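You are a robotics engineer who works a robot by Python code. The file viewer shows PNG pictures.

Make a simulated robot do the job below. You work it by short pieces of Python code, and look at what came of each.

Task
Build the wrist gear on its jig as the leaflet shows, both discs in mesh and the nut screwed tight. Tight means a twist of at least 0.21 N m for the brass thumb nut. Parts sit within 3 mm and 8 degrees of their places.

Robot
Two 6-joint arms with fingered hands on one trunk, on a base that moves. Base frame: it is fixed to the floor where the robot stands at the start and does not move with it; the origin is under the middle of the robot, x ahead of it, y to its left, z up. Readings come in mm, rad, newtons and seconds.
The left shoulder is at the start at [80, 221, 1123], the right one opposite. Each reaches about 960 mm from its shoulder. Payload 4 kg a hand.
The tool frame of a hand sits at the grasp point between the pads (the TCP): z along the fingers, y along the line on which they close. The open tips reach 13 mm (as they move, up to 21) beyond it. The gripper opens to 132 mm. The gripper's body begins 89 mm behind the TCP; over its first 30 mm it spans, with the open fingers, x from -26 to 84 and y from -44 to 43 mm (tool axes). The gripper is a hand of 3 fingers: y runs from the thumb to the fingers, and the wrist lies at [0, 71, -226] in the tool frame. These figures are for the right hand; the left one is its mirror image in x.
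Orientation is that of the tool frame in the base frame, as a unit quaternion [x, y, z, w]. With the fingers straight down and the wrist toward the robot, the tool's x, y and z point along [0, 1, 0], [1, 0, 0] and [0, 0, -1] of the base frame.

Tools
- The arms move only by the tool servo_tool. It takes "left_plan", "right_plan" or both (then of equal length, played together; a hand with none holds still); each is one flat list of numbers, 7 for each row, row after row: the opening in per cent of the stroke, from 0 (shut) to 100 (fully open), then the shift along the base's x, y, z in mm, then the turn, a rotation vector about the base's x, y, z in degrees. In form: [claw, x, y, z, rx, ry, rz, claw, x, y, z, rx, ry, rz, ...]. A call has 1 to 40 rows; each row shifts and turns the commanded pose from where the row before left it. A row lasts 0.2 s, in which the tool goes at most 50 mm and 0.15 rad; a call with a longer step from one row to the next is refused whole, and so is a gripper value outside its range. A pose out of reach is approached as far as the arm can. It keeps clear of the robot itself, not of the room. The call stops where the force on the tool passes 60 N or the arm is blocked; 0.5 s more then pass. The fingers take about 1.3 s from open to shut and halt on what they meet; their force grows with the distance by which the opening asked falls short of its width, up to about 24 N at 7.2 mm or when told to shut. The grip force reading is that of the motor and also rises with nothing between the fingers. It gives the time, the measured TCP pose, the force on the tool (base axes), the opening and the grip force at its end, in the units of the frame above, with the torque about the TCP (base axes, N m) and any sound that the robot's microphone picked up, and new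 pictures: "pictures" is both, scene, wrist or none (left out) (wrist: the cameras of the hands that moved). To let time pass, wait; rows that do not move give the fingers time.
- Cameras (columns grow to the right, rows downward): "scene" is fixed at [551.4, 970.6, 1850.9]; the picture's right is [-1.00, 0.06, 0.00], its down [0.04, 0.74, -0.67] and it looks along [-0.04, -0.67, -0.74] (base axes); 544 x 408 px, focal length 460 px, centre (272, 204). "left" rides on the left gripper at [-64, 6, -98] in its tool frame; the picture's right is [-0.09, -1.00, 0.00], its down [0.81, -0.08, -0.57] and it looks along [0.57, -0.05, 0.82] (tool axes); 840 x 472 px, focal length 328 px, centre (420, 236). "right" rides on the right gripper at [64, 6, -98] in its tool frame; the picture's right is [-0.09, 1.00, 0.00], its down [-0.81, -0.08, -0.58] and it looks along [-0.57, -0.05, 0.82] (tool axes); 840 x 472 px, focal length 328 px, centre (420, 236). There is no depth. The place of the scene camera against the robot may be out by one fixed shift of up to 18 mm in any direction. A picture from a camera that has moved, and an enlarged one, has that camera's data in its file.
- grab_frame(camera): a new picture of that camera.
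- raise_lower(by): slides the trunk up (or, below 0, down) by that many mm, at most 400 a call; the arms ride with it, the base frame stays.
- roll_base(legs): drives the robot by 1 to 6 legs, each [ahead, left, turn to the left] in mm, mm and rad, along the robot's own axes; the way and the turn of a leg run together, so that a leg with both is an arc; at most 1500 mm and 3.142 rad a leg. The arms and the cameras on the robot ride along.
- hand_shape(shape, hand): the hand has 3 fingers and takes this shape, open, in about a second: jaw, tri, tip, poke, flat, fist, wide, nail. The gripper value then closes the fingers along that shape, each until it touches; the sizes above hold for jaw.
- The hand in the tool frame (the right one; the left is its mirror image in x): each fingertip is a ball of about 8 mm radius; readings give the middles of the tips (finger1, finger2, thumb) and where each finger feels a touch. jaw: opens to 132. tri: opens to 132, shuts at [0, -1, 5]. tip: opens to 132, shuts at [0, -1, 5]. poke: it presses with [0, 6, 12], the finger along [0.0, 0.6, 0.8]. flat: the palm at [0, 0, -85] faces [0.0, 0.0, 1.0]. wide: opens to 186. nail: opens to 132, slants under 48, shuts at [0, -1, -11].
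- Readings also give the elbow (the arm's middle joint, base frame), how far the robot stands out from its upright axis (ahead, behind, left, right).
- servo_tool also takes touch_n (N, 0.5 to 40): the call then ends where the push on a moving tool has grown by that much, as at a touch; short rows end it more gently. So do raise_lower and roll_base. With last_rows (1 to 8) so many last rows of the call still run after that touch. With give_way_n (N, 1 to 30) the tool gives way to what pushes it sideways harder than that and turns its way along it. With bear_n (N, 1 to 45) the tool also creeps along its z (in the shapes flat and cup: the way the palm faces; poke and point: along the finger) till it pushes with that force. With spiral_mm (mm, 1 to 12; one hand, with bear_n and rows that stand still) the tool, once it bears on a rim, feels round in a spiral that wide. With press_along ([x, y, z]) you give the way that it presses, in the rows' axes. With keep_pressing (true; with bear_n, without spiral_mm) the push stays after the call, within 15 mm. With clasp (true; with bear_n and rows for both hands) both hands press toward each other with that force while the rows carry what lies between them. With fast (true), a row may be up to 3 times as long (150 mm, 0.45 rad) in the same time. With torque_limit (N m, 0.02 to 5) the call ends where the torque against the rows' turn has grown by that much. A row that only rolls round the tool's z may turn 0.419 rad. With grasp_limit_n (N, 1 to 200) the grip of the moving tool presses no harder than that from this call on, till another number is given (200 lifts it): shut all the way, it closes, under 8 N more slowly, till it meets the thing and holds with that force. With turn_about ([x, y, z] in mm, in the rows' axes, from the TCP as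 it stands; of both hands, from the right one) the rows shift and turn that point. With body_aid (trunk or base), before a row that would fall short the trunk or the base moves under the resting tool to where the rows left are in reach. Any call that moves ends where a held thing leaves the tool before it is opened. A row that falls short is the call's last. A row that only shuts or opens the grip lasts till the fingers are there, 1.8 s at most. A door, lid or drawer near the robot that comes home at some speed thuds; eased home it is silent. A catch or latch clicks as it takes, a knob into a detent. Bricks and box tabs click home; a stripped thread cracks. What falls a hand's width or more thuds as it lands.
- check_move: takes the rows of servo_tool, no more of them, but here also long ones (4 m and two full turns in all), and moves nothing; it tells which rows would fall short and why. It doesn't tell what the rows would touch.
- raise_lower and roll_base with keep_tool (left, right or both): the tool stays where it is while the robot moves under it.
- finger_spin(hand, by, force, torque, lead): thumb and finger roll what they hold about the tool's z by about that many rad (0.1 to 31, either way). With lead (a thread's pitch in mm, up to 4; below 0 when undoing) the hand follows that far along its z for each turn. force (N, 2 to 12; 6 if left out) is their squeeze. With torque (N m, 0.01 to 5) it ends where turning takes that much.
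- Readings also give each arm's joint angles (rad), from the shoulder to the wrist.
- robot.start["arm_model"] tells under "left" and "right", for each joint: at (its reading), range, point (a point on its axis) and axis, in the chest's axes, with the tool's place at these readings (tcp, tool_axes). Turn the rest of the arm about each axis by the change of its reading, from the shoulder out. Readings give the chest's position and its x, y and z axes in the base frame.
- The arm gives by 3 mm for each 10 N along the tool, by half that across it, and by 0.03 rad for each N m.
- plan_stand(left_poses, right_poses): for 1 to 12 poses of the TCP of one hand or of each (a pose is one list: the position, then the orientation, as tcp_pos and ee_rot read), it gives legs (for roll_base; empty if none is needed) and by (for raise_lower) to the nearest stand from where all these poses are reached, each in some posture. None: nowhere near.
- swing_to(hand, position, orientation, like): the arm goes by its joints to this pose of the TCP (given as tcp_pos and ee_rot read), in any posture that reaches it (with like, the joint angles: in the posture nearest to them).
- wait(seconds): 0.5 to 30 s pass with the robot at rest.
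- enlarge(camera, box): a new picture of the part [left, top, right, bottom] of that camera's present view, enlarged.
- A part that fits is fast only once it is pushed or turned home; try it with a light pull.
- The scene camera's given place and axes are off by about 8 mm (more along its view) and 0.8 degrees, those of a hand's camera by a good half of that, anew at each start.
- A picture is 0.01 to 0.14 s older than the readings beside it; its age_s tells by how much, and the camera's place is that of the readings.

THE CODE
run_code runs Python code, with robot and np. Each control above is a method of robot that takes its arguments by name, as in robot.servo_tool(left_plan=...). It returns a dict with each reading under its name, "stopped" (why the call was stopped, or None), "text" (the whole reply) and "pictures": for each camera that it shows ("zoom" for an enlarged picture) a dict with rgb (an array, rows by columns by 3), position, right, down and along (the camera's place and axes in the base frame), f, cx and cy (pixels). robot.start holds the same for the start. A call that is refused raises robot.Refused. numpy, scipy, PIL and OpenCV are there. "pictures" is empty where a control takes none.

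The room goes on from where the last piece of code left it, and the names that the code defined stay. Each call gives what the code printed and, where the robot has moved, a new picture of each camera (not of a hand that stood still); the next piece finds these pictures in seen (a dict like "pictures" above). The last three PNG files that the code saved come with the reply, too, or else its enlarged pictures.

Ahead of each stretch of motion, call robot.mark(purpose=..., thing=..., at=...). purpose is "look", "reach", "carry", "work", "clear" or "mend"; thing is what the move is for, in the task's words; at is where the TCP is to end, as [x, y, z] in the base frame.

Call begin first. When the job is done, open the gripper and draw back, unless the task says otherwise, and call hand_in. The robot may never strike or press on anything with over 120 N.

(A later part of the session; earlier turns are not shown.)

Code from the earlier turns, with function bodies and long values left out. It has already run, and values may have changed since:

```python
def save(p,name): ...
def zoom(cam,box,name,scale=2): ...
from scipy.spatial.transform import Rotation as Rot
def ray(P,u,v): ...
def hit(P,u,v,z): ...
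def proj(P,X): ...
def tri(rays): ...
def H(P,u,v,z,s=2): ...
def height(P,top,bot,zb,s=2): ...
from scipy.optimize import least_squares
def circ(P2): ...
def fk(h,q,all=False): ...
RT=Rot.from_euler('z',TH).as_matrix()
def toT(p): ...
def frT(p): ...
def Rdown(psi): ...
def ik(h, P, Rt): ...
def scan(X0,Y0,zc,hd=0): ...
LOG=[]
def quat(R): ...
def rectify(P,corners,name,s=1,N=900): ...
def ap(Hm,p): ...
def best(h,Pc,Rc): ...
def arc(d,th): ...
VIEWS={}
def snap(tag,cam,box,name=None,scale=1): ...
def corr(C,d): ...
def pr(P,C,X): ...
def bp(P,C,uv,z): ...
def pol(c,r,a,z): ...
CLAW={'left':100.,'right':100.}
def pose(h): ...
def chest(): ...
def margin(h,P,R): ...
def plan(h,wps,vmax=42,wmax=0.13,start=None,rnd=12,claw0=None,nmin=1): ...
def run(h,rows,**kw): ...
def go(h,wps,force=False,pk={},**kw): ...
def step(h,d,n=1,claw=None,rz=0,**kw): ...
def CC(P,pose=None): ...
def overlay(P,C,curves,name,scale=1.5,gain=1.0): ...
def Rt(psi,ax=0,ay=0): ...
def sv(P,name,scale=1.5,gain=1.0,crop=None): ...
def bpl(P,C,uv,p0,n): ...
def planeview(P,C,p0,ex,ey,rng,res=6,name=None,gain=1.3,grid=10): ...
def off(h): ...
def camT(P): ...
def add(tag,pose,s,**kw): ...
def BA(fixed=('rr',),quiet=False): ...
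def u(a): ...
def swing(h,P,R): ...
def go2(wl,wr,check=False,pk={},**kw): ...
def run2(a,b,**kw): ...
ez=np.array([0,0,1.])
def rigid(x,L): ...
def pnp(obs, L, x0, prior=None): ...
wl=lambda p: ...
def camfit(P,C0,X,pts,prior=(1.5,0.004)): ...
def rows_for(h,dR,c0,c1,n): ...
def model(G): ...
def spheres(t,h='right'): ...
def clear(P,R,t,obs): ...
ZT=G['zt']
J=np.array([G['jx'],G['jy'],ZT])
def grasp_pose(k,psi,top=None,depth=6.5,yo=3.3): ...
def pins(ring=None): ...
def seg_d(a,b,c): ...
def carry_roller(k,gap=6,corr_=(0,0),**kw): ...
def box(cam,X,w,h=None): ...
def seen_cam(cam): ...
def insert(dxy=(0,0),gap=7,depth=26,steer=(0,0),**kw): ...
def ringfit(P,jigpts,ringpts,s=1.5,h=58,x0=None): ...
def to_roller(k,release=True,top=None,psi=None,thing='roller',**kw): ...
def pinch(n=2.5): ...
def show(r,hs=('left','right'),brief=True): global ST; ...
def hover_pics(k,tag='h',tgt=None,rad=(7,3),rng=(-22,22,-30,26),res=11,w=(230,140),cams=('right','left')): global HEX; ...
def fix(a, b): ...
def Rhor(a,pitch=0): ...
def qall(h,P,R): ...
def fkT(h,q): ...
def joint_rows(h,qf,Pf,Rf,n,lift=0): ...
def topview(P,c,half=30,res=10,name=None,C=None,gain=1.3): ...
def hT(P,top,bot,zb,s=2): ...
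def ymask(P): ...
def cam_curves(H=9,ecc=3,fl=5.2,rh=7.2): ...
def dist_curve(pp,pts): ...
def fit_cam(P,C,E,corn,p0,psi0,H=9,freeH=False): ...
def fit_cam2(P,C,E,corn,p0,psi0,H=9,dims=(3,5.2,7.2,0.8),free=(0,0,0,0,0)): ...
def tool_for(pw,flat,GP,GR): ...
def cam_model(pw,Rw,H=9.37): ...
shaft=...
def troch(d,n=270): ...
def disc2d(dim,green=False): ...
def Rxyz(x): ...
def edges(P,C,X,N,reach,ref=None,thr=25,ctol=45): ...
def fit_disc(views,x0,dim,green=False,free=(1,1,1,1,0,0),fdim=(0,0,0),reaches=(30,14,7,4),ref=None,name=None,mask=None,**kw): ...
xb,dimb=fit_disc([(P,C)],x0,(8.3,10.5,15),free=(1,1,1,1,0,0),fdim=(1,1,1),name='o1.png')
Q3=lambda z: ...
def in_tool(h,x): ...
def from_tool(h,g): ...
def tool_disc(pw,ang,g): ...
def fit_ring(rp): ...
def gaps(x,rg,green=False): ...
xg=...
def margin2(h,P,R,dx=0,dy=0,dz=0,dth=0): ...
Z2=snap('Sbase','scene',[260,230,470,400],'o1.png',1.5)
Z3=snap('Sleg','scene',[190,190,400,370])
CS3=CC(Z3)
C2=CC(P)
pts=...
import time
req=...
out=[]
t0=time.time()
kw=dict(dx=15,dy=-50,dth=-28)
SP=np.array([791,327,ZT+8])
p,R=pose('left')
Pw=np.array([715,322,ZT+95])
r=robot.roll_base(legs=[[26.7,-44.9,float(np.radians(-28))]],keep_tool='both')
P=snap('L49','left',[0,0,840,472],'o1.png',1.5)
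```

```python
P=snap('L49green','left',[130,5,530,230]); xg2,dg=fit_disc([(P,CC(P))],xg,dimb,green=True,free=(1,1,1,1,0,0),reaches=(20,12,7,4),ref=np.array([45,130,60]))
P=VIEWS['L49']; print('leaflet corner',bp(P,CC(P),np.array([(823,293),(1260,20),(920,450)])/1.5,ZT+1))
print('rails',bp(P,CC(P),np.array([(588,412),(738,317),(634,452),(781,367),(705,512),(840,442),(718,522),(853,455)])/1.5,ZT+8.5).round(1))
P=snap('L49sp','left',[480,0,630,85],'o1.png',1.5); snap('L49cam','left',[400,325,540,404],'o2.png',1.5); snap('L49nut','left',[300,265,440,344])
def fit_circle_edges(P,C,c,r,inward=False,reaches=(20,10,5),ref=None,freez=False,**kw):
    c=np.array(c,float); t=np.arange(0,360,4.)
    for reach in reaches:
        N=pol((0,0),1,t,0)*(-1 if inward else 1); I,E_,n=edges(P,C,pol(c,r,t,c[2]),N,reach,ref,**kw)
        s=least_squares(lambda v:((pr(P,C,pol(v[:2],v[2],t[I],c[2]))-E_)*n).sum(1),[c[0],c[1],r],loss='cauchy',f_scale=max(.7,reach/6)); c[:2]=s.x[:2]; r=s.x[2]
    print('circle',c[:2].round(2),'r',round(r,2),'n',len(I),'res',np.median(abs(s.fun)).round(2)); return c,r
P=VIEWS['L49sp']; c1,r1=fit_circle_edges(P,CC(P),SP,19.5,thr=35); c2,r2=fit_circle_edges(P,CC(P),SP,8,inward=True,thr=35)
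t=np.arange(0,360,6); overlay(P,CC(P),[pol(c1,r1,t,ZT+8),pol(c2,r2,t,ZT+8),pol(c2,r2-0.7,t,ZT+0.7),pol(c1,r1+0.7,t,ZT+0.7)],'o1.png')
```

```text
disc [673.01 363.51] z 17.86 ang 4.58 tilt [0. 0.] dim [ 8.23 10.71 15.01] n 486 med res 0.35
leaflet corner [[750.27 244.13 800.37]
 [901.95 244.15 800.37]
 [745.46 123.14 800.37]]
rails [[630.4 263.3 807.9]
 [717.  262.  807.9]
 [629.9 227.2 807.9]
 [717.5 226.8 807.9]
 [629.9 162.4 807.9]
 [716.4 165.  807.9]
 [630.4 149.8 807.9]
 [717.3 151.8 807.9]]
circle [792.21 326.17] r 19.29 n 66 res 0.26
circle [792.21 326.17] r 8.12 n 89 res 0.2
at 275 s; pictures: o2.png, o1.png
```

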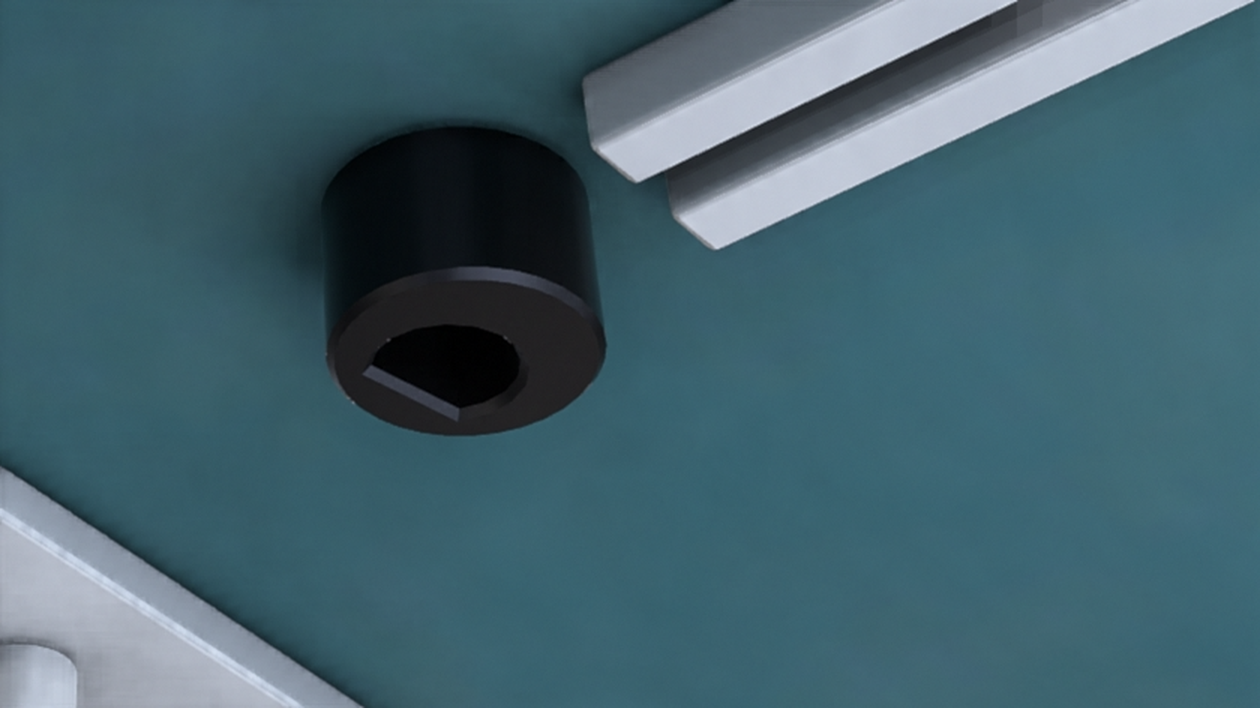

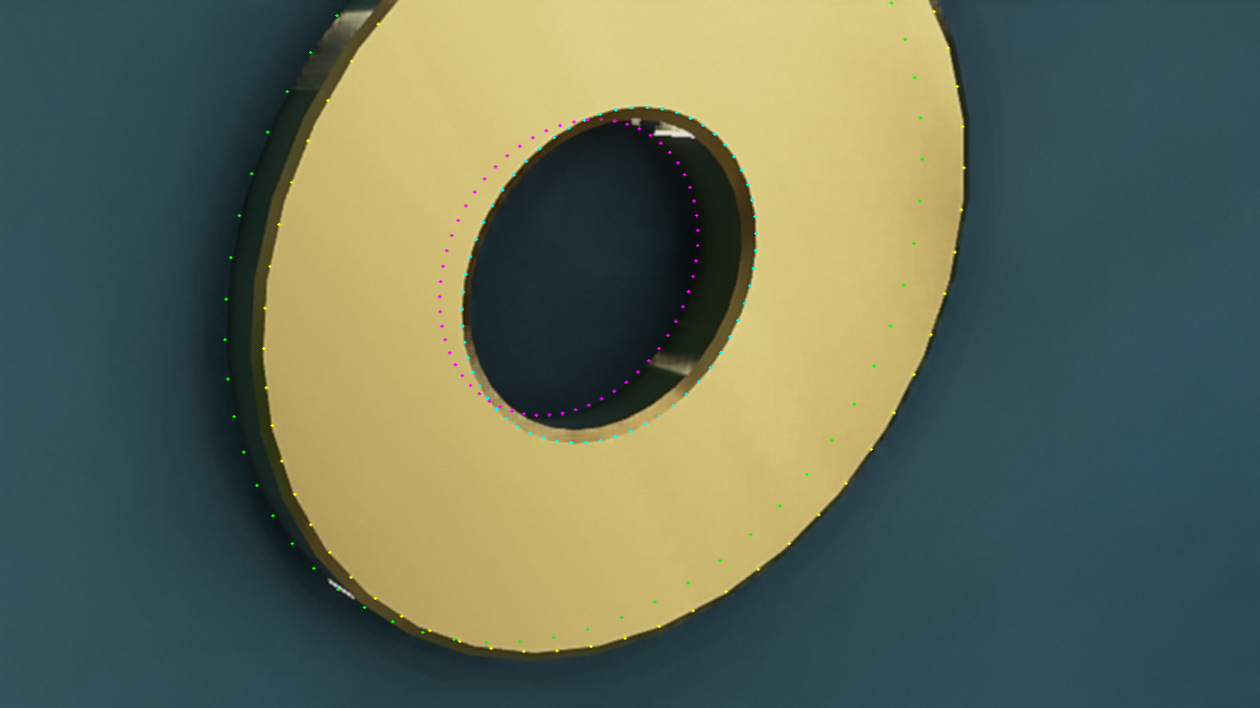

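```python
for l in LOG:
    if 150<l['time']<236 and l.get('right_fingertips') and l['right_fingertips'][0][2]<0 or 222<l['time']<236:
        R=RT.T@Rot.from_quat(l['right_ee_rot']).as_matrix(); p=toT(l['right_tcp_pos']); t=np.array(l['right_fingertips'])@R.T+p
        print(l['time'],p.round(1),'open',l['right_opening'],'F',np.round(l['right_contact_force'][2],1),l['right_grasp_force'],l['right_fingertips'],'ball z',(t[:,2]-ZT).round(1),l.get('right_touch'))
P=snap('R49','right',[0,0,840,472]); sv(VIEWS['R33'],'o1.png',1.2); sv(VIEWS['R34'],'o2.png',1.2)
```

```text
194.7 [502.2  34.5 838.3] open 27.3 F 0.0 0.1 [[12.1, 21.2, -12.3], [-12.2, 21.1, -10.8], [-0.2, -21.2, -13.8]] ball z [51.6 50.1 52.3] None
196.1 [502.7  31.5 805.3] open 25.0 F 3.1 0.1 [[11.5, 20.2, -10.4], [-11.6, 20.0, -10.4], [0.3, -21.3, -12.7]] ball z [17.2 17.1 17.7] [None, None, [-0.6, -21.0, -1.0]]
196.8 [502.7  31.5 805.2] open 25.1 F 2.1 0.0 [[11.5, 20.2, -10.4], [-11.6, 20.0, -10.4], [0.3, -21.3, -12.7]] ball z [17.1 17.  17.6] [None, None, [-1.2, -20.3, -1.2]]
199.0 [502.   31.7 803.1] open 9.6 F 2.9 4.9 [[11.7, 12.7, -10.9], [-11.9, 13.0, -11.3], [0.3, -14.3, -13.1]] ball z [15.2 15.5 16.2] [[10.5, 6.6, -10.3], [-12.1, 7.2, -9.8], [0.0, -7.8, -8.7]]
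200.6 [466.6  44.4 816.3] open 9.8 F -1.4 5.4 [[11.9, 13.0, -9.9], [-12.5, 12.7, -10.2], [0.8, -13.9, -11.6]] ball z [27.4 27.6 27.9] [[10.5, 6.3, -9.5], [-12.0, 6.0, -9.1], [-0.1, -7.0, -11.2]]
202.3 [481.8  51.5 895.1] open 9.8 F -0.3 5.3 [[11.9, 13.0, -9.9], [-12.5, 12.7, -10.2], [0.8, -13.9, -11.6]] ball z [108.2 102.7 107.1] [[10.7, 6.8, -10.2], [-12.2, 6.2, -10.7], [-0.3, -6.8, -11.2]]
206.6 [419.2 310.4 919.1] open 9.4 F 0.4 4.7 [[12.3, 11.5, -10.4], [-11.7, 11.7, -10.2], [0.8, -13.9, -11.6]] ball z [132.  108.  120.5] [[11.1, 5.6, -9.4], [-11.4, 6.2, -9.6], [0.5, -5.9, -10.3]]
208.0 [415.6 309.4 879.4] open 9.4 F -0.7 4.2 [[12.3, 11.5, -10.4], [-11.7, 11.4, -11.0], [0.8, -13.9, -11.6]] ball z [92.3 68.3 80.8] [[10.8, 6.4, -10.3], [-12.5, 6.3, -10.3], [0.1, -7.2, -11.2]]
210.2 [414.1 310.4 855.3] open 9.4 F -0.2 5.6 [[12.3, 11.5, -10.4], [-11.7, 11.4, -11.0], [0.8, -13.9, -11.6]] ball z [68.2 44.2 56.7] [[12.0, 6.2, -10.6], [-12.5, 6.4, -10.5], [0.5, -7.2, -11.1]]
211.2 [414.3 310.4 855.3] open 19.0 F -0.4 0.1 [[11.7, 18.0, -10.0], [-11.9, 18.1, -9.8], [0.0, -19.1, -12.2]] ball z [67.5 43.9 56. ] None
212.8 [414.3 309.9 921.3] open 25.6 F 0.3 0.0 [[12.3, 20.9, -10.5], [-11.7, 22.1, -10.2], [-0.5, -21.7, -12.6]] ball z [134.2 110.2 121.5] None
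221.6 [ 654.5 -455.  1014. ] open 38.7 F -0.2 0.0 [[11.4, 28.3, -10.4], [-12.4, 26.1, -10.5], [0.5, -28.1, -12.2]] ball z [224.9 225.  227. ] None
224.1 [ 655.9 -455.5  894.2] open 38.7 F 0.3 0.0 [[11.4, 28.3, -10.4], [-12.4, 26.1, -10.5], [0.5, -28.1, -12.2]] ball z [105.1 105.2 107.2] None
226.8 [ 661.1 -464.4  803.3] open 36.6 F 0.5 0.0 [[11.9, 25.3, -11.4], [-12.4, 26.1, -10.5], [0.5, -28.1, -12.2]] ball z [16.4 15.5 14.9] None
227.8 [ 660.3 -465.2  800.5] open 36.7 F 3.2 0.1 [[11.9, 25.3, -11.4], [-12.4, 26.1, -10.5], [0.0, -27.3, -12.3]] ball z [13.5 12.7 12.3] [None, None, [-0.9, -26.2, -2.0]]
229.2 [ 660.2 -464.7  798.1] open 21.7 F 2.9 4.7 [[12.2, 16.6, -11.0], [-11.8, 17.8, -10.3], [0.0, -19.3, -13.0]] ball z [10.4  9.8 10.9] [[7.2, 11.9, -6.4], [-8.5, 12.5, -7.2], [-1.6, -14.0, -8.3]]
230.3 [ 660.7 -463.1  812.2] open 21.3 F 0.0 4.6 [[12.2, 16.6, -11.0], [-11.8, 17.8, -10.3], [0.0, -19.3, -13.0]] ball z [24.5 23.9 25. ] [[7.0, 11.3, -5.0], [-7.6, 13.7, -5.3], [-0.8, -12.5, -10.8]]
233.3 [ 660.6 -463.1  811.9] open 21.3 F 0.0 4.1 [[12.2, 16.6, -11.0], [-11.8, 17.8, -10.3], [0.0, -19.3, -13.0]] ball z [24.2 23.6 24.7] [[7.0, 11.9, -5.2], [-7.3, 12.6, -4.0], [-1.4, -11.8, -11.2]]
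235.8 [ 661.3 -464.2  930.2] open 21.3 F 0.6 5.0 [[12.2, 16.6, -11.0], [-11.8, 17.8, -10.3], [0.0, -19.3, -13.0]] ball z [142.5 141.9 143. ] [[7.3, 12.0, -5.8], [-6.4, 13.1, -5.0], [-0.9, -12.0, -10.9]]
at 275 s; pictures: o1.png, o2.png
```

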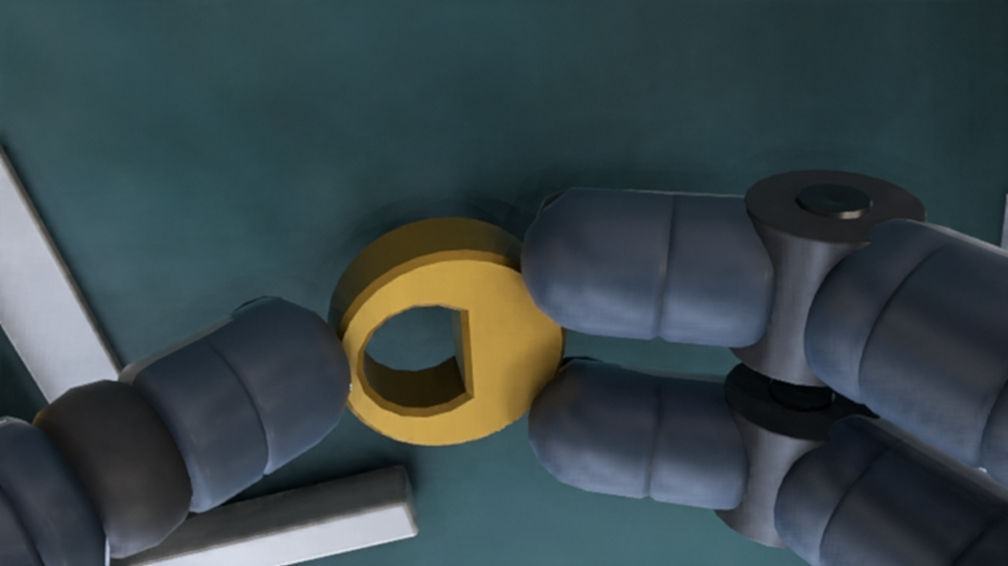

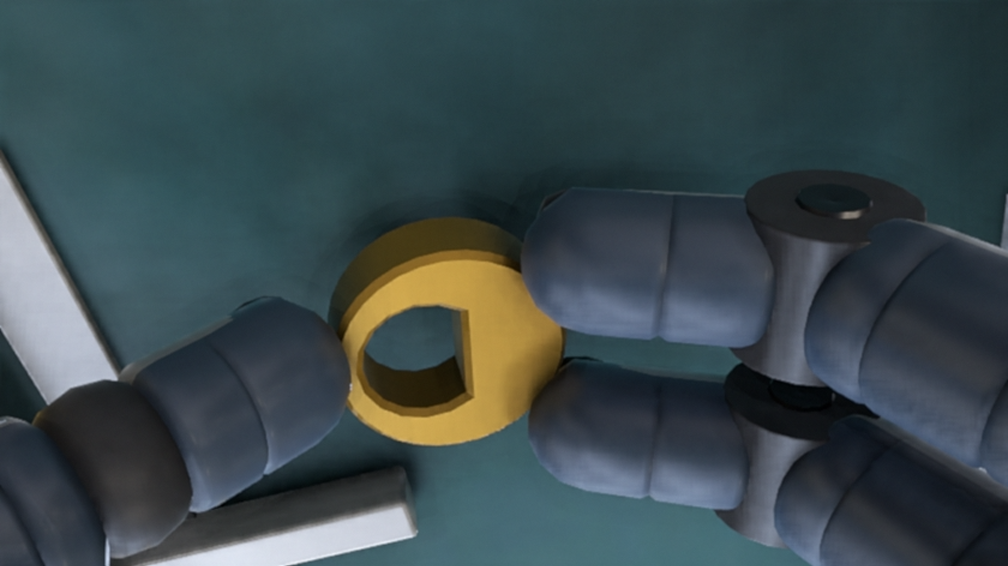

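```python
SP=np.array([792.2,326.2,ZT+8]); pss=149.6; Rs=Rt(pss,-1.6)
Ps=np.array([*SP[:2],ZT+14])-Rs@[0,0.9,-11]*[1,1,0]
robot.mark(purpose='reach',thing='brass spacer',at=frT(Ps-[0,0,15]).tolist())
r=go('left',[(Ps+[-22,0,50],Rt(146,-1),45,24),(Ps+[0,0,20],Rs,34.5,16),(Ps,Rs,34.5,9)])
Pt,Rtl=pose('left'); print(r['left_fingertips'],(np.array(r['left_fingertips'])@Rtl.T+Pt-[*SP[:2],ZT]).round(1))
P=snap('L50','left',[270,110,590,290]); c1,r1=fit_circle_edges(P,CC(P),SP,19.3,thr=30); c2,r2=fit_circle_edges(P,CC(P),SP,8.1,inward=True,thr=30)
t=np.arange(0,360,6); overlay(P,CC(P),[pol(c1,r1,t,ZT+8),pol(c2,r2,t,ZT+8),pol(c2,r2-0.7,t,ZT+0.7),pol(c1,r1+0.7,t,ZT+0.7)],'o1.png')
```

```text
t 277.8 left [791.7 325.5 813.1] psi 149.5 F [ 0.1  0.4 -0.5] open 45.9 grip 0.0
[[-12.4, 30.7, -10.8], [11.8, 30.9, -10.6], [0.1, -32.6, -11.8]] [[-20.4  25.4  25.5]
 [-32.9   4.6  25.3]
 [ 27.8 -17.5  24.5]]
circle [791.7  326.58] r 19.33 n 64 res 0.21
circle [791.75 326.6 ] r 8.13 n 75 res 0.13
at 278 s; pictures: scene, left, o1.png
```

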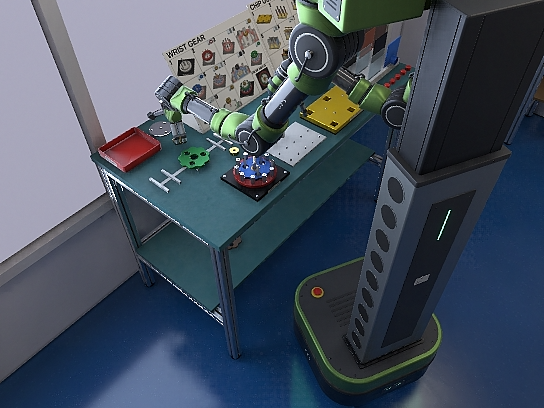

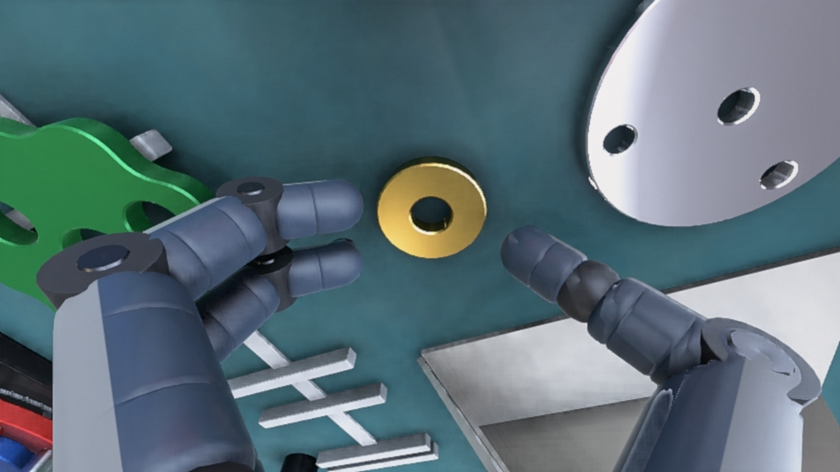

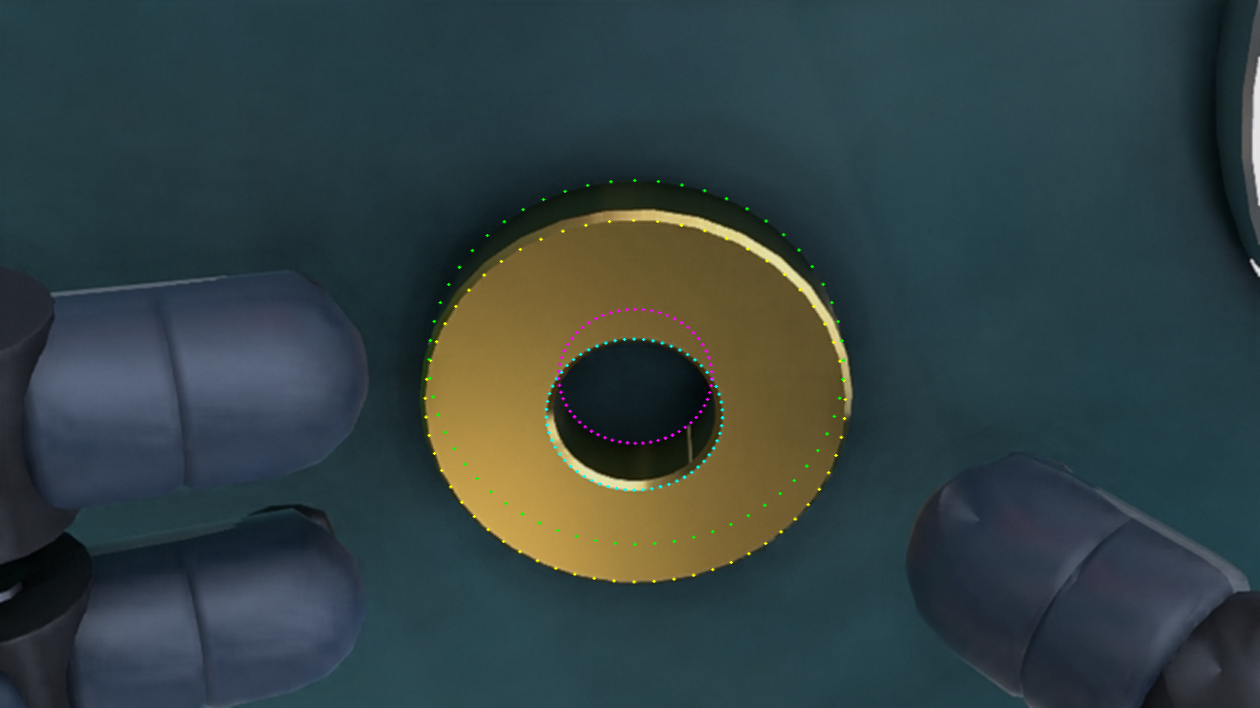

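```python
snap('L50cap','left',[480,0,840,240])
SP=np.array([791.8,326.5,ZT+8]); Rs=Rt(pss,-0.9); Ps=np.array([*SP[:2],ZT+2.5])-Rs@[0,0.6,-11]*[1,1,0]
r=go('left',[(Ps,Rs,34.5,5)],pictures='none')
r=run('left',[[34.5,0,0,0,0,0,0]]*3,bear_n=3,pictures='none'); Pt,Rtl=pose('left'); print((np.array(r['left_fingertips'])@Rtl.T+Pt-[*SP[:2],ZT]).round(1))
r=run('left',[[0,0,0,0,0,0,0]],bear_n=3,grasp_limit_n=6); Pt,Rtl=pose('left'); print((np.array(r['left_fingertips'])@Rtl.T+Pt-[*SP[:2],ZT]).round(1))
P=snap('L51','left',[290,130,570,288],'o1.png',1.5)
```

```text
t 279.0 left [792.  326.  801.5] psi 149.7 F [-0.6  0.  -0.3] open 46.0 grip 0.1
t 279.9 left [792.8 326.1 798.7] psi 149.7 F [-0.1 -0.3  0.8] open 45.9 grip 0.0 tips [[-12.3, 31.4, -11.1], [11.8, 30.9, -10.6], [0.1, -32.6, -11.8]] touch [None, None, [-0.7, -32.0, -0.9]]
[[-19.8  26.   10.8]
 [-31.5   5.   10.3]
 [ 29.2 -17.   10.7]]
t 281.1 left [792.  326.4 798.9] psi 149.7 F [ 0.7 -1.1  2.6] open 32.9 grip 5.3 tips [[-11.8, 23.5, -11.0], [12.2, 24.1, -10.6], [-0.5, -25.5, -12.1]] touch [[-9.2, 17.8, -7.7], [8.1, 18.9, -7.7], [-1.2, -21.2, -6.1]]
[[-14.   21.9  10.8]
 [-26.7   1.5  10.4]
 [ 22.5 -12.6  11.3]]
at 281 s; pictures: scene, left, o1.png
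```

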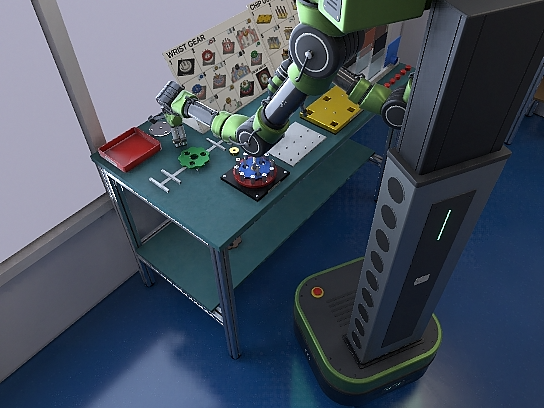

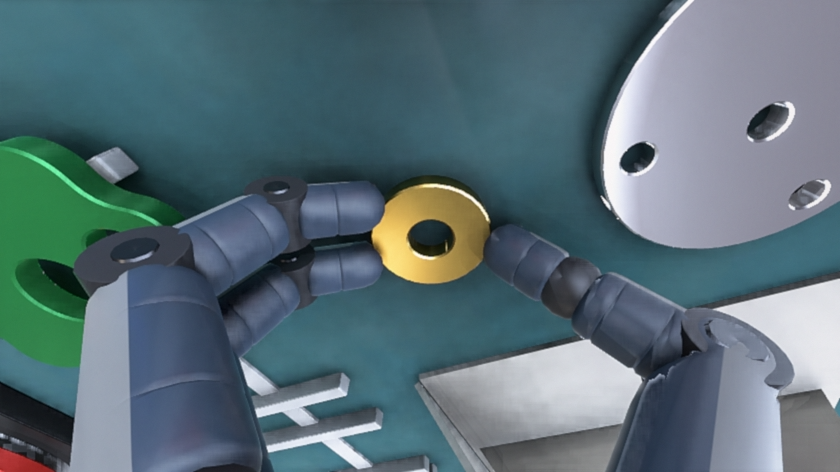

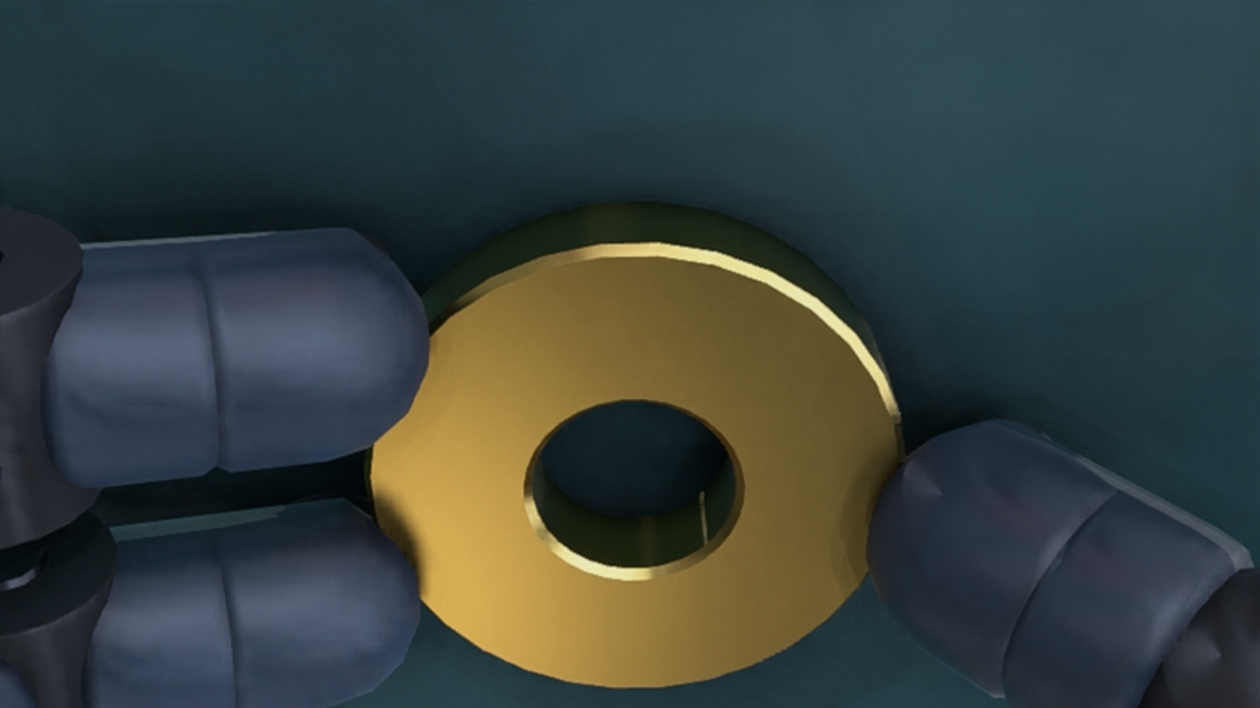

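```python
r=run('left',[[0,0,0,0,0,0,0]]*4,bear_n=8,grasp_limit_n=5,pictures='none'); Pt,Rtl=pose('left'); print((np.array(r['left_fingertips'])@Rtl.T+Pt-[*SP[:2],ZT]).round(1))
P=snap('L52','left',[290,130,570,288],'o1.png',1.5)
```

```text
t 282.1 left [792.2 326.2 798.5] psi 149.7 F [-0.6 -1.   9.1] open 32.9 grip 4.7 tips [[-11.8, 23.5, -11.0], [12.2, 24.1, -10.6], [-0.6, -24.9, -13.3]] touch [[-8.1, 19.1, -7.4], [8.2, 18.9, -6.9], [-0.6, -21.4, -5.5]]
[[-13.8  21.7  10.4]
 [-26.4   1.3  10. ]
 [ 22.4 -12.4  12.1]]
at 282 s; pictures: scene, o1.png
```

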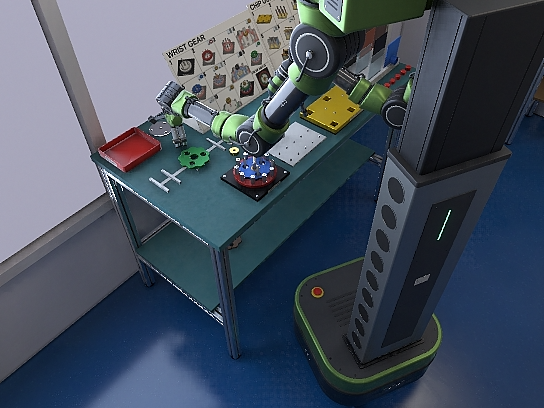

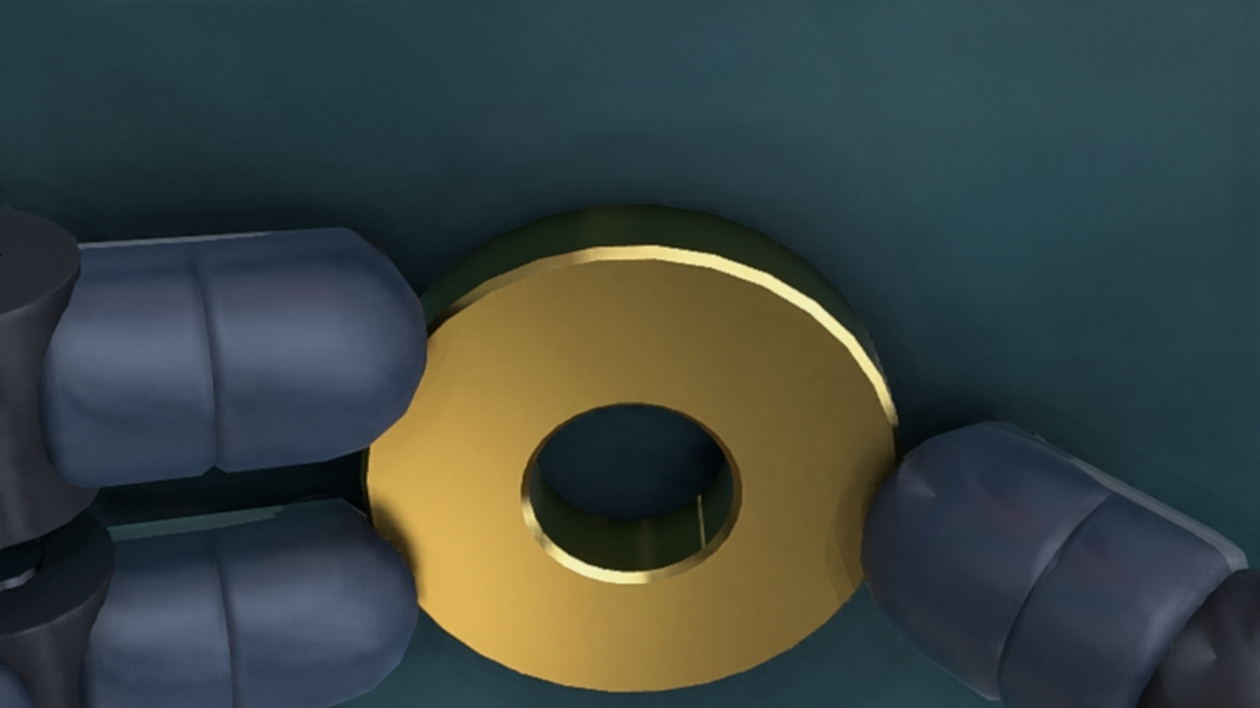

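```python
robot.mark(purpose='carry',thing='brass spacer',at=frT([J[0],J[1],ZT+45]).tolist())
r=run('left',[[0,0,0,3,0,0,0],[0,0,0,4,0,0,0],[0,0,0,4,0,0,0]],grasp_limit_n=6); Pt,Rtl=pose('left'); print((np.array(r['left_fingertips'])@Rtl.T+Pt-[*SP[:2],ZT]).round(1))
P=snap('L53','left',[290,130,570,288],'o1.png',1.5)
r=robot.wait(seconds=1.5); show(r,('left',))
P=snap('L54','left',[290,130,570,288],'o2.png',1.5)
```

```text
t 283.1 left [792.3 326.2 803.9] psi 149.7 F [ 0.1 -0.4 -0.5] open 29.3 grip 5.7 tips [[-11.6, 22.2, -11.3], [11.7, 22.0, -10.7], [-0.3, -22.7, -12.5]] touch [[-7.0, 16.7, -3.5], [6.5, 16.8, -3.8], [-2.2, -22.2, -2.7]]
[[-12.7  20.9  16. ]
 [-24.3   0.6  15.5]
 [ 20.4 -11.6  16.8]]
t 284.6 left [792.6 326.2 804.4] psi 149.7 F [-0.9  0.2 -0.4] open 29.0 grip 6.5 tips [[-11.6, 22.2, -11.3], [11.7, 22.0, -10.7], [-0.3, -22.7, -12.5]] touch [[-6.7, 17.1, -3.9], [7.3, 16.8, -4.7], [-1.9, -21.6, -2.7]]
at 285 s; pictures: scene, left, o1.png, o2.png
```

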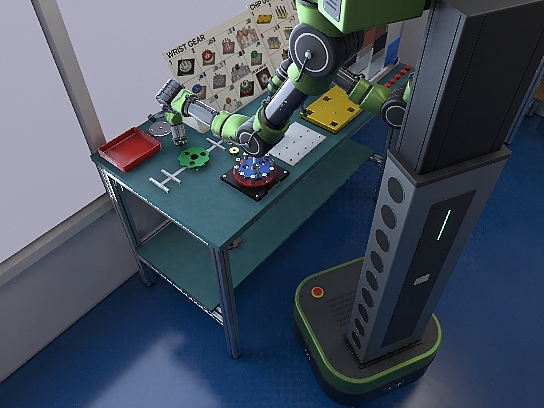

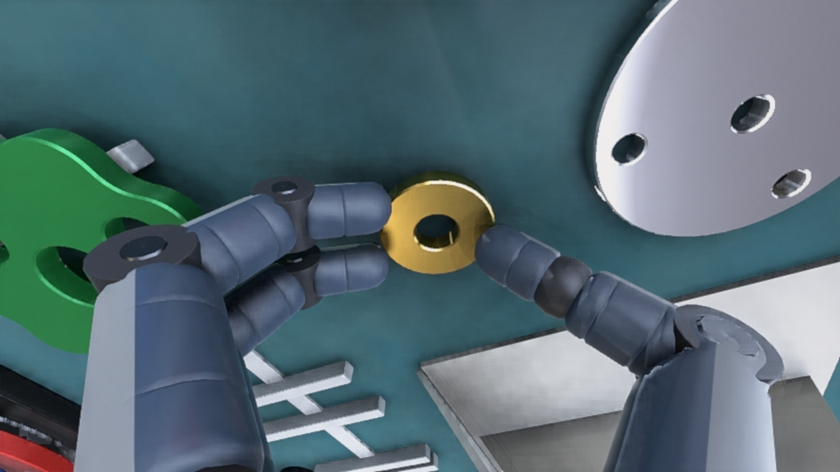

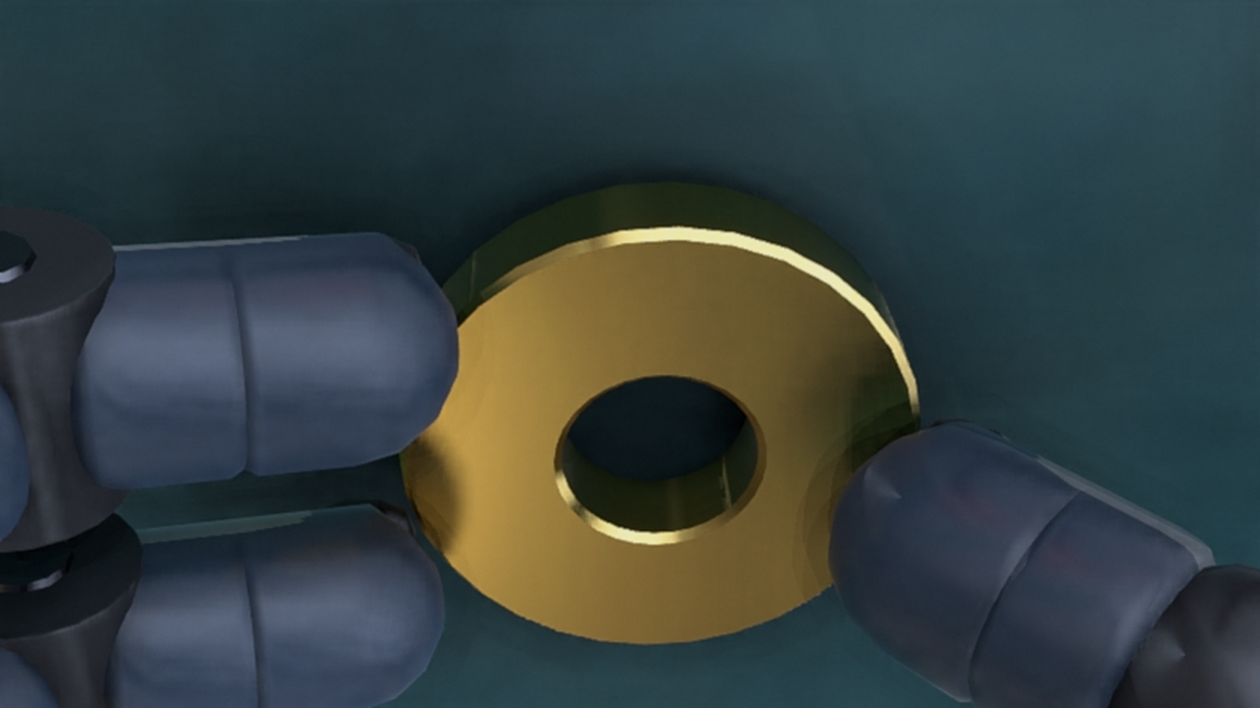

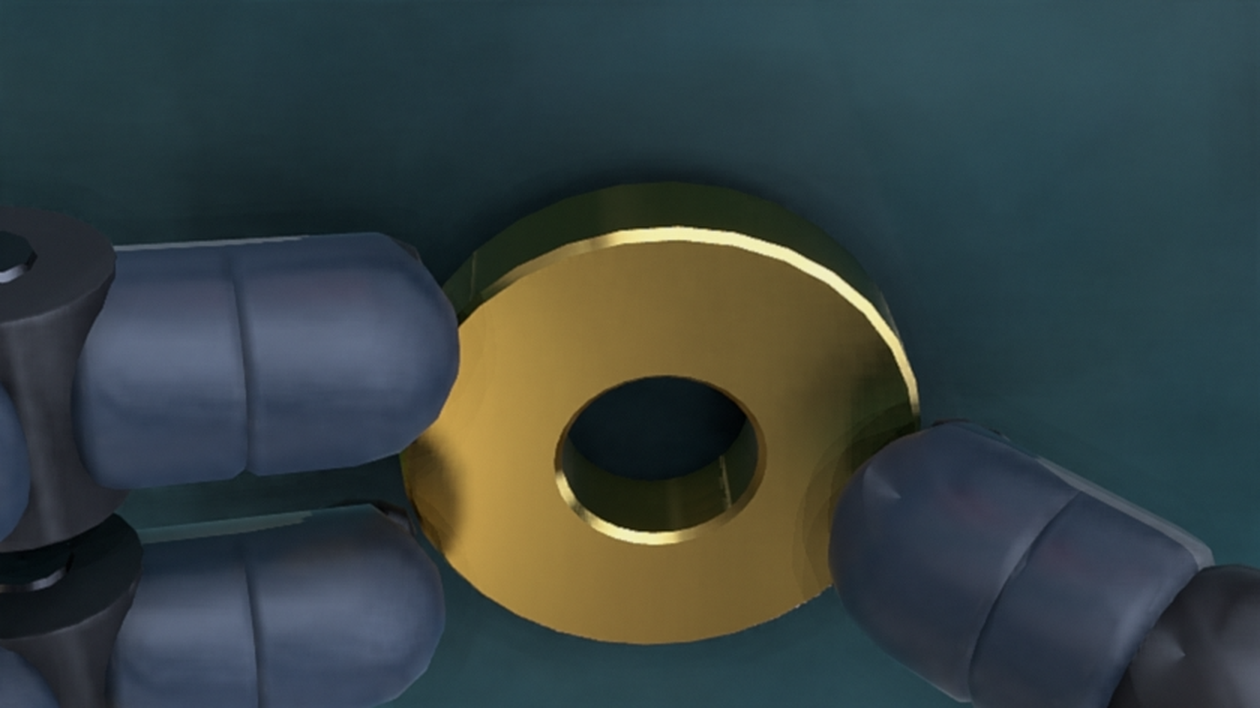

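```python
def fit_ringpart(P,C,x0,radii=(19.3,8.13),reaches=(20,10,5,4),name=None,ref=None,free=(1,1,1,1,1),**kw):
    x=np.array(x0,float); t=np.arange(0,360,4.); fr=np.array(free,bool)
    Q=np.r_[pol((0,0),radii[0],t,0),pol((0,0),radii[1],t,0)]; N=np.r_[pol((0,0),1,t,0),-pol((0,0),1,t,0)]
    RR=lambda x:Rot.from_rotvec([x[3],x[4],0]).as_matrix()
    for reach in reaches:
        I,E_,n=edges(P,C,Q@RR(x).T+x[:3],N@RR(x).T,reach,ref,**kw)
        def f(v):
            y=x.copy(); y[fr]=v; return ((pr(P,C,Q[I]@RR(y).T+y[:3])-E_)*n).sum(1)
        s=least_squares(f,x[fr],loss='cauchy',f_scale=max(.7,reach/6),x_scale=np.array([1,1,1,.03,.03])[fr]); x[fr]=s.x
    print('part',x[:2].round(2),'z',round(x[2]-ZT,2),'tilt',np.degrees(x[3:]).round(1),'n',len(I),'res',np.median(abs(s.fun)).round(2))
    if name: overlay(P,C,[Q@RR(x).T+x[:3]],name)
    return x
for t_ in ('L52','L54'):
    P=VIEWS[t_]; xs=fit_ringpart(P,CC(P),[*SP,0,0],thr=22,ctol=70)
r=run('left',[[0,0,0,3,0,0,0],[0,0,0,3,0,0,0]]); Pt,Rtl=pose('left'); print((np.array(r['left_fingertips'])@Rtl.T+Pt-[*SP[:2],ZT]).round(1))
P=snap('L55','left',[290,130,570,288]); xs2=fit_ringpart(P,CC(P),xs+[0,0,3,0,0],reaches=(30,20,10,5,4),thr=22,ctol=70,name='o1.png')
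```

```text
part [792.3 326. ] z 7.45 tilt [-0.2  0. ] n 118 res 0.24
part [793.51 325.2 ] z 8.35 tilt [3.9 0.6] n 141 res 0.24
t 285.4 left [791.7 326.  810.6] psi 149.7 F [ 0.9  0.4 -0.6] open 29.0 grip 5.9 tips [[-11.6, 22.2, -11.3], [11.7, 22.0, -10.7], [-0.3, -22.7, -12.5]] touch [[-6.8, 17.2, -3.7], [6.5, 17.4, -3.1], [-2.6, -21.7, -2.4]]
[[-13.2  20.7  22.7]
 [-24.9   0.5  22.2]
 [ 19.8 -11.7  23.5]]
part [793.88 325.25] z 14.96 tilt [4.  0.6] n 141 res 0.24
at 285 s; pictures: scene, left, o1.png
```

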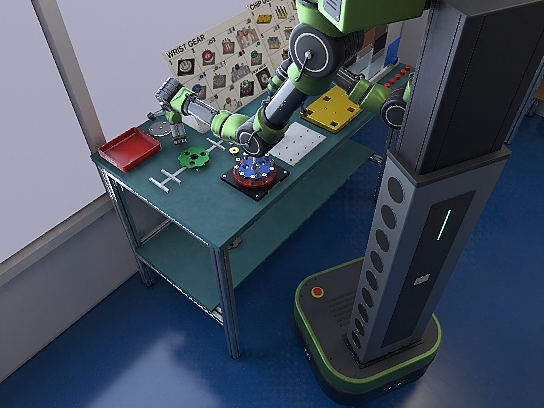

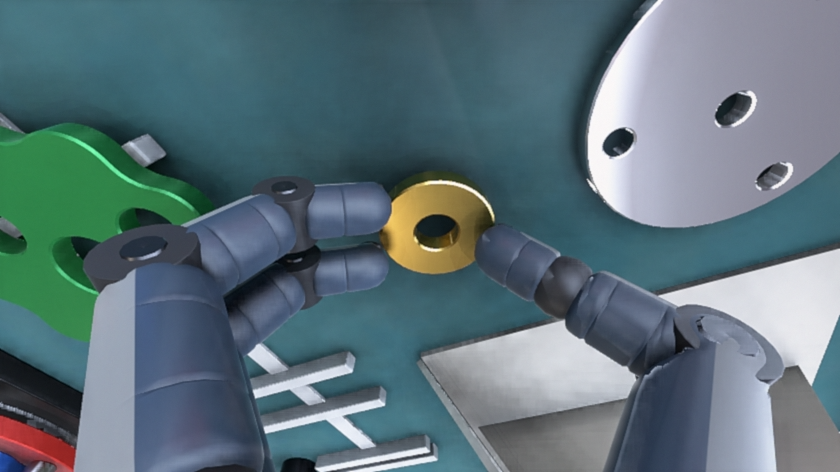

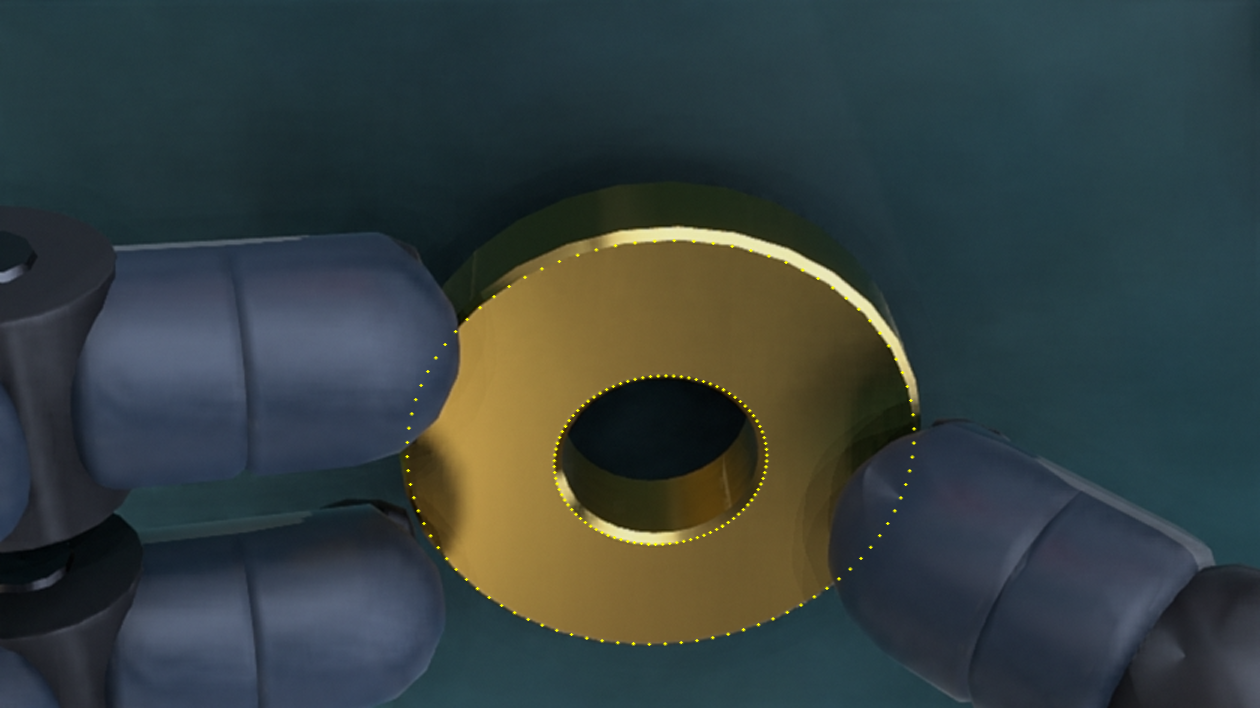

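```python
P0_=VIEWS['L53']; C0=CC(P0_); x0=None
for t_ in ('L53','L54','L55'):
    Q_=dict(VIEWS[t_]); x=fit_ringpart(Q_,C0,xs if x0 is None else x0,reaches=(10,5,4,4),thr=22,ctol=70); x0=x; print(t_,x.round(3))
print(np.abs(VIEWS['L53']['rgb'].astype(int)-VIEWS['L54']['rgb']).mean())
```

```text
part [793.23 325.19] z 7.9 tilt [3.9 0.5] n 142 res 0.24
L53 [793.23 325.19 807.27   0.07   0.01]
part [793.25 325.2 ] z 7.91 tilt [3.9 0.6] n 141 res 0.25
L54 [793.25 325.2  807.28   0.07   0.01]
part [793.26 325.24] z 8.0 tilt [4.  0.5] n 141 res 0.25
L55 [793.26 325.24 807.37   0.07   0.01]
2.000566653214958
at 285 s; pictures: none, as the robot has not moved
```

```python
Pt,Rtl=pose('left'); Rs_=Rot.from_rotvec([xs2[3],xs2[4],0]).as_matrix()
GSp=Rtl.T@(xs2[:3]-Pt); GSa=Rtl.T@Rs_[:,2]; print(GSp,GSa)
GSp=np.array([-0.3,-1.9,-3.7])
def level(psi,axis):
    R0=Rt(psi); a_=R0@axis; v=np.cross(a_,ez); return Rot.from_rotvec(v/np.linalg.norm(v)*np.arcsin(np.linalg.norm(v))).as_matrix()@R0
Rh=level(149.6,GSa); Ph=np.array([J[0],J[1],ZT+88.6+8+7])-Rh@GSp
print(Ph,margin('left',Ph,Rh),margin('left',Ph-[0,0,55],Rh))
rows,m=plan('left',[(Pt+[0,0,22],None,0,10),(np.array([700,318,ZT+58]),None,0,24),(np.array([560,303,ZT+100]),Rh,0,30),(Ph+[18,2,5],Rh,0,24),(Ph,Rh,0,10)]); print(len(rows),m, robot.check_move(left_plan=rows.ravel().tolist())['text'][:200])
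robot.mark(purpose='carry',thing='brass spacer',at=frT(Ph-[0,0,55]).tolist())
if m>0.02: r=run('left',rows)
Pt,Rtl=pose('left')
P=snap('L56','left',[250,60,650,285]); x=fit_ringpart(P,CC(P),np.r_[Pt+Rtl@GSp,0,0],reaches=(12,6,4),thr=22,ctol=70); print(x[:3]-J,Rtl.T@(x[:3]-Pt))
t=np.arange(0,360,6); overlay(P,CC(P),[np.r_[pol(x,19.3,t,x[2]),pol(x,8.1,t,x[2])]]+shaft,'o1.png')
P=snap('R56','right',[220,320,420,432]); overlay(P,CC(P),[np.r_[pol(x,19.3,t,x[2]),pol(x,8.1,t,x[2])]]+shaft,'o2.png')
```

```text
[-0.39 -2.21 -3.75] [ 0.06 -0.03 -1.  ]
[461.04 295.2  899.23] (array([ 0.54, -0.45,  0.  ,  2.44,  0.42, -1.37,  2.63]), np.float64(0.12722802546163026)) (array([ 0.54, -0.49,  0.  ,  2.3 ,  0.44, -1.21,  2.56]), np.float64(0.26894342166357266))
18 0.1272280254616298 left hand would fall short: row 17, 18 (row 17: the arm would meet the robot's body; short by 7.0 mm and 0.0 rad; the last pose is in reach with the trunk moved by -50.0 mm; with body_aid the robot lo
t 286.7 left [790.7 326.1 830.7] psi 149.7 F [ 0.1 -0.3  0.3] open 14.8 grip 0.1
STOPPED stopped in row 5 (left hand): the held thing left the tool; the commanded pose is now the measured one
part [793.22 325.59] z 36.26 tilt [-8.3 -5.7] n 24 res 0.66
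[330.39  30.85  36.26] [-0.83 -2.31 -4.96]
at 287 s; pictures: scene, left, o1.png, o2.png
```

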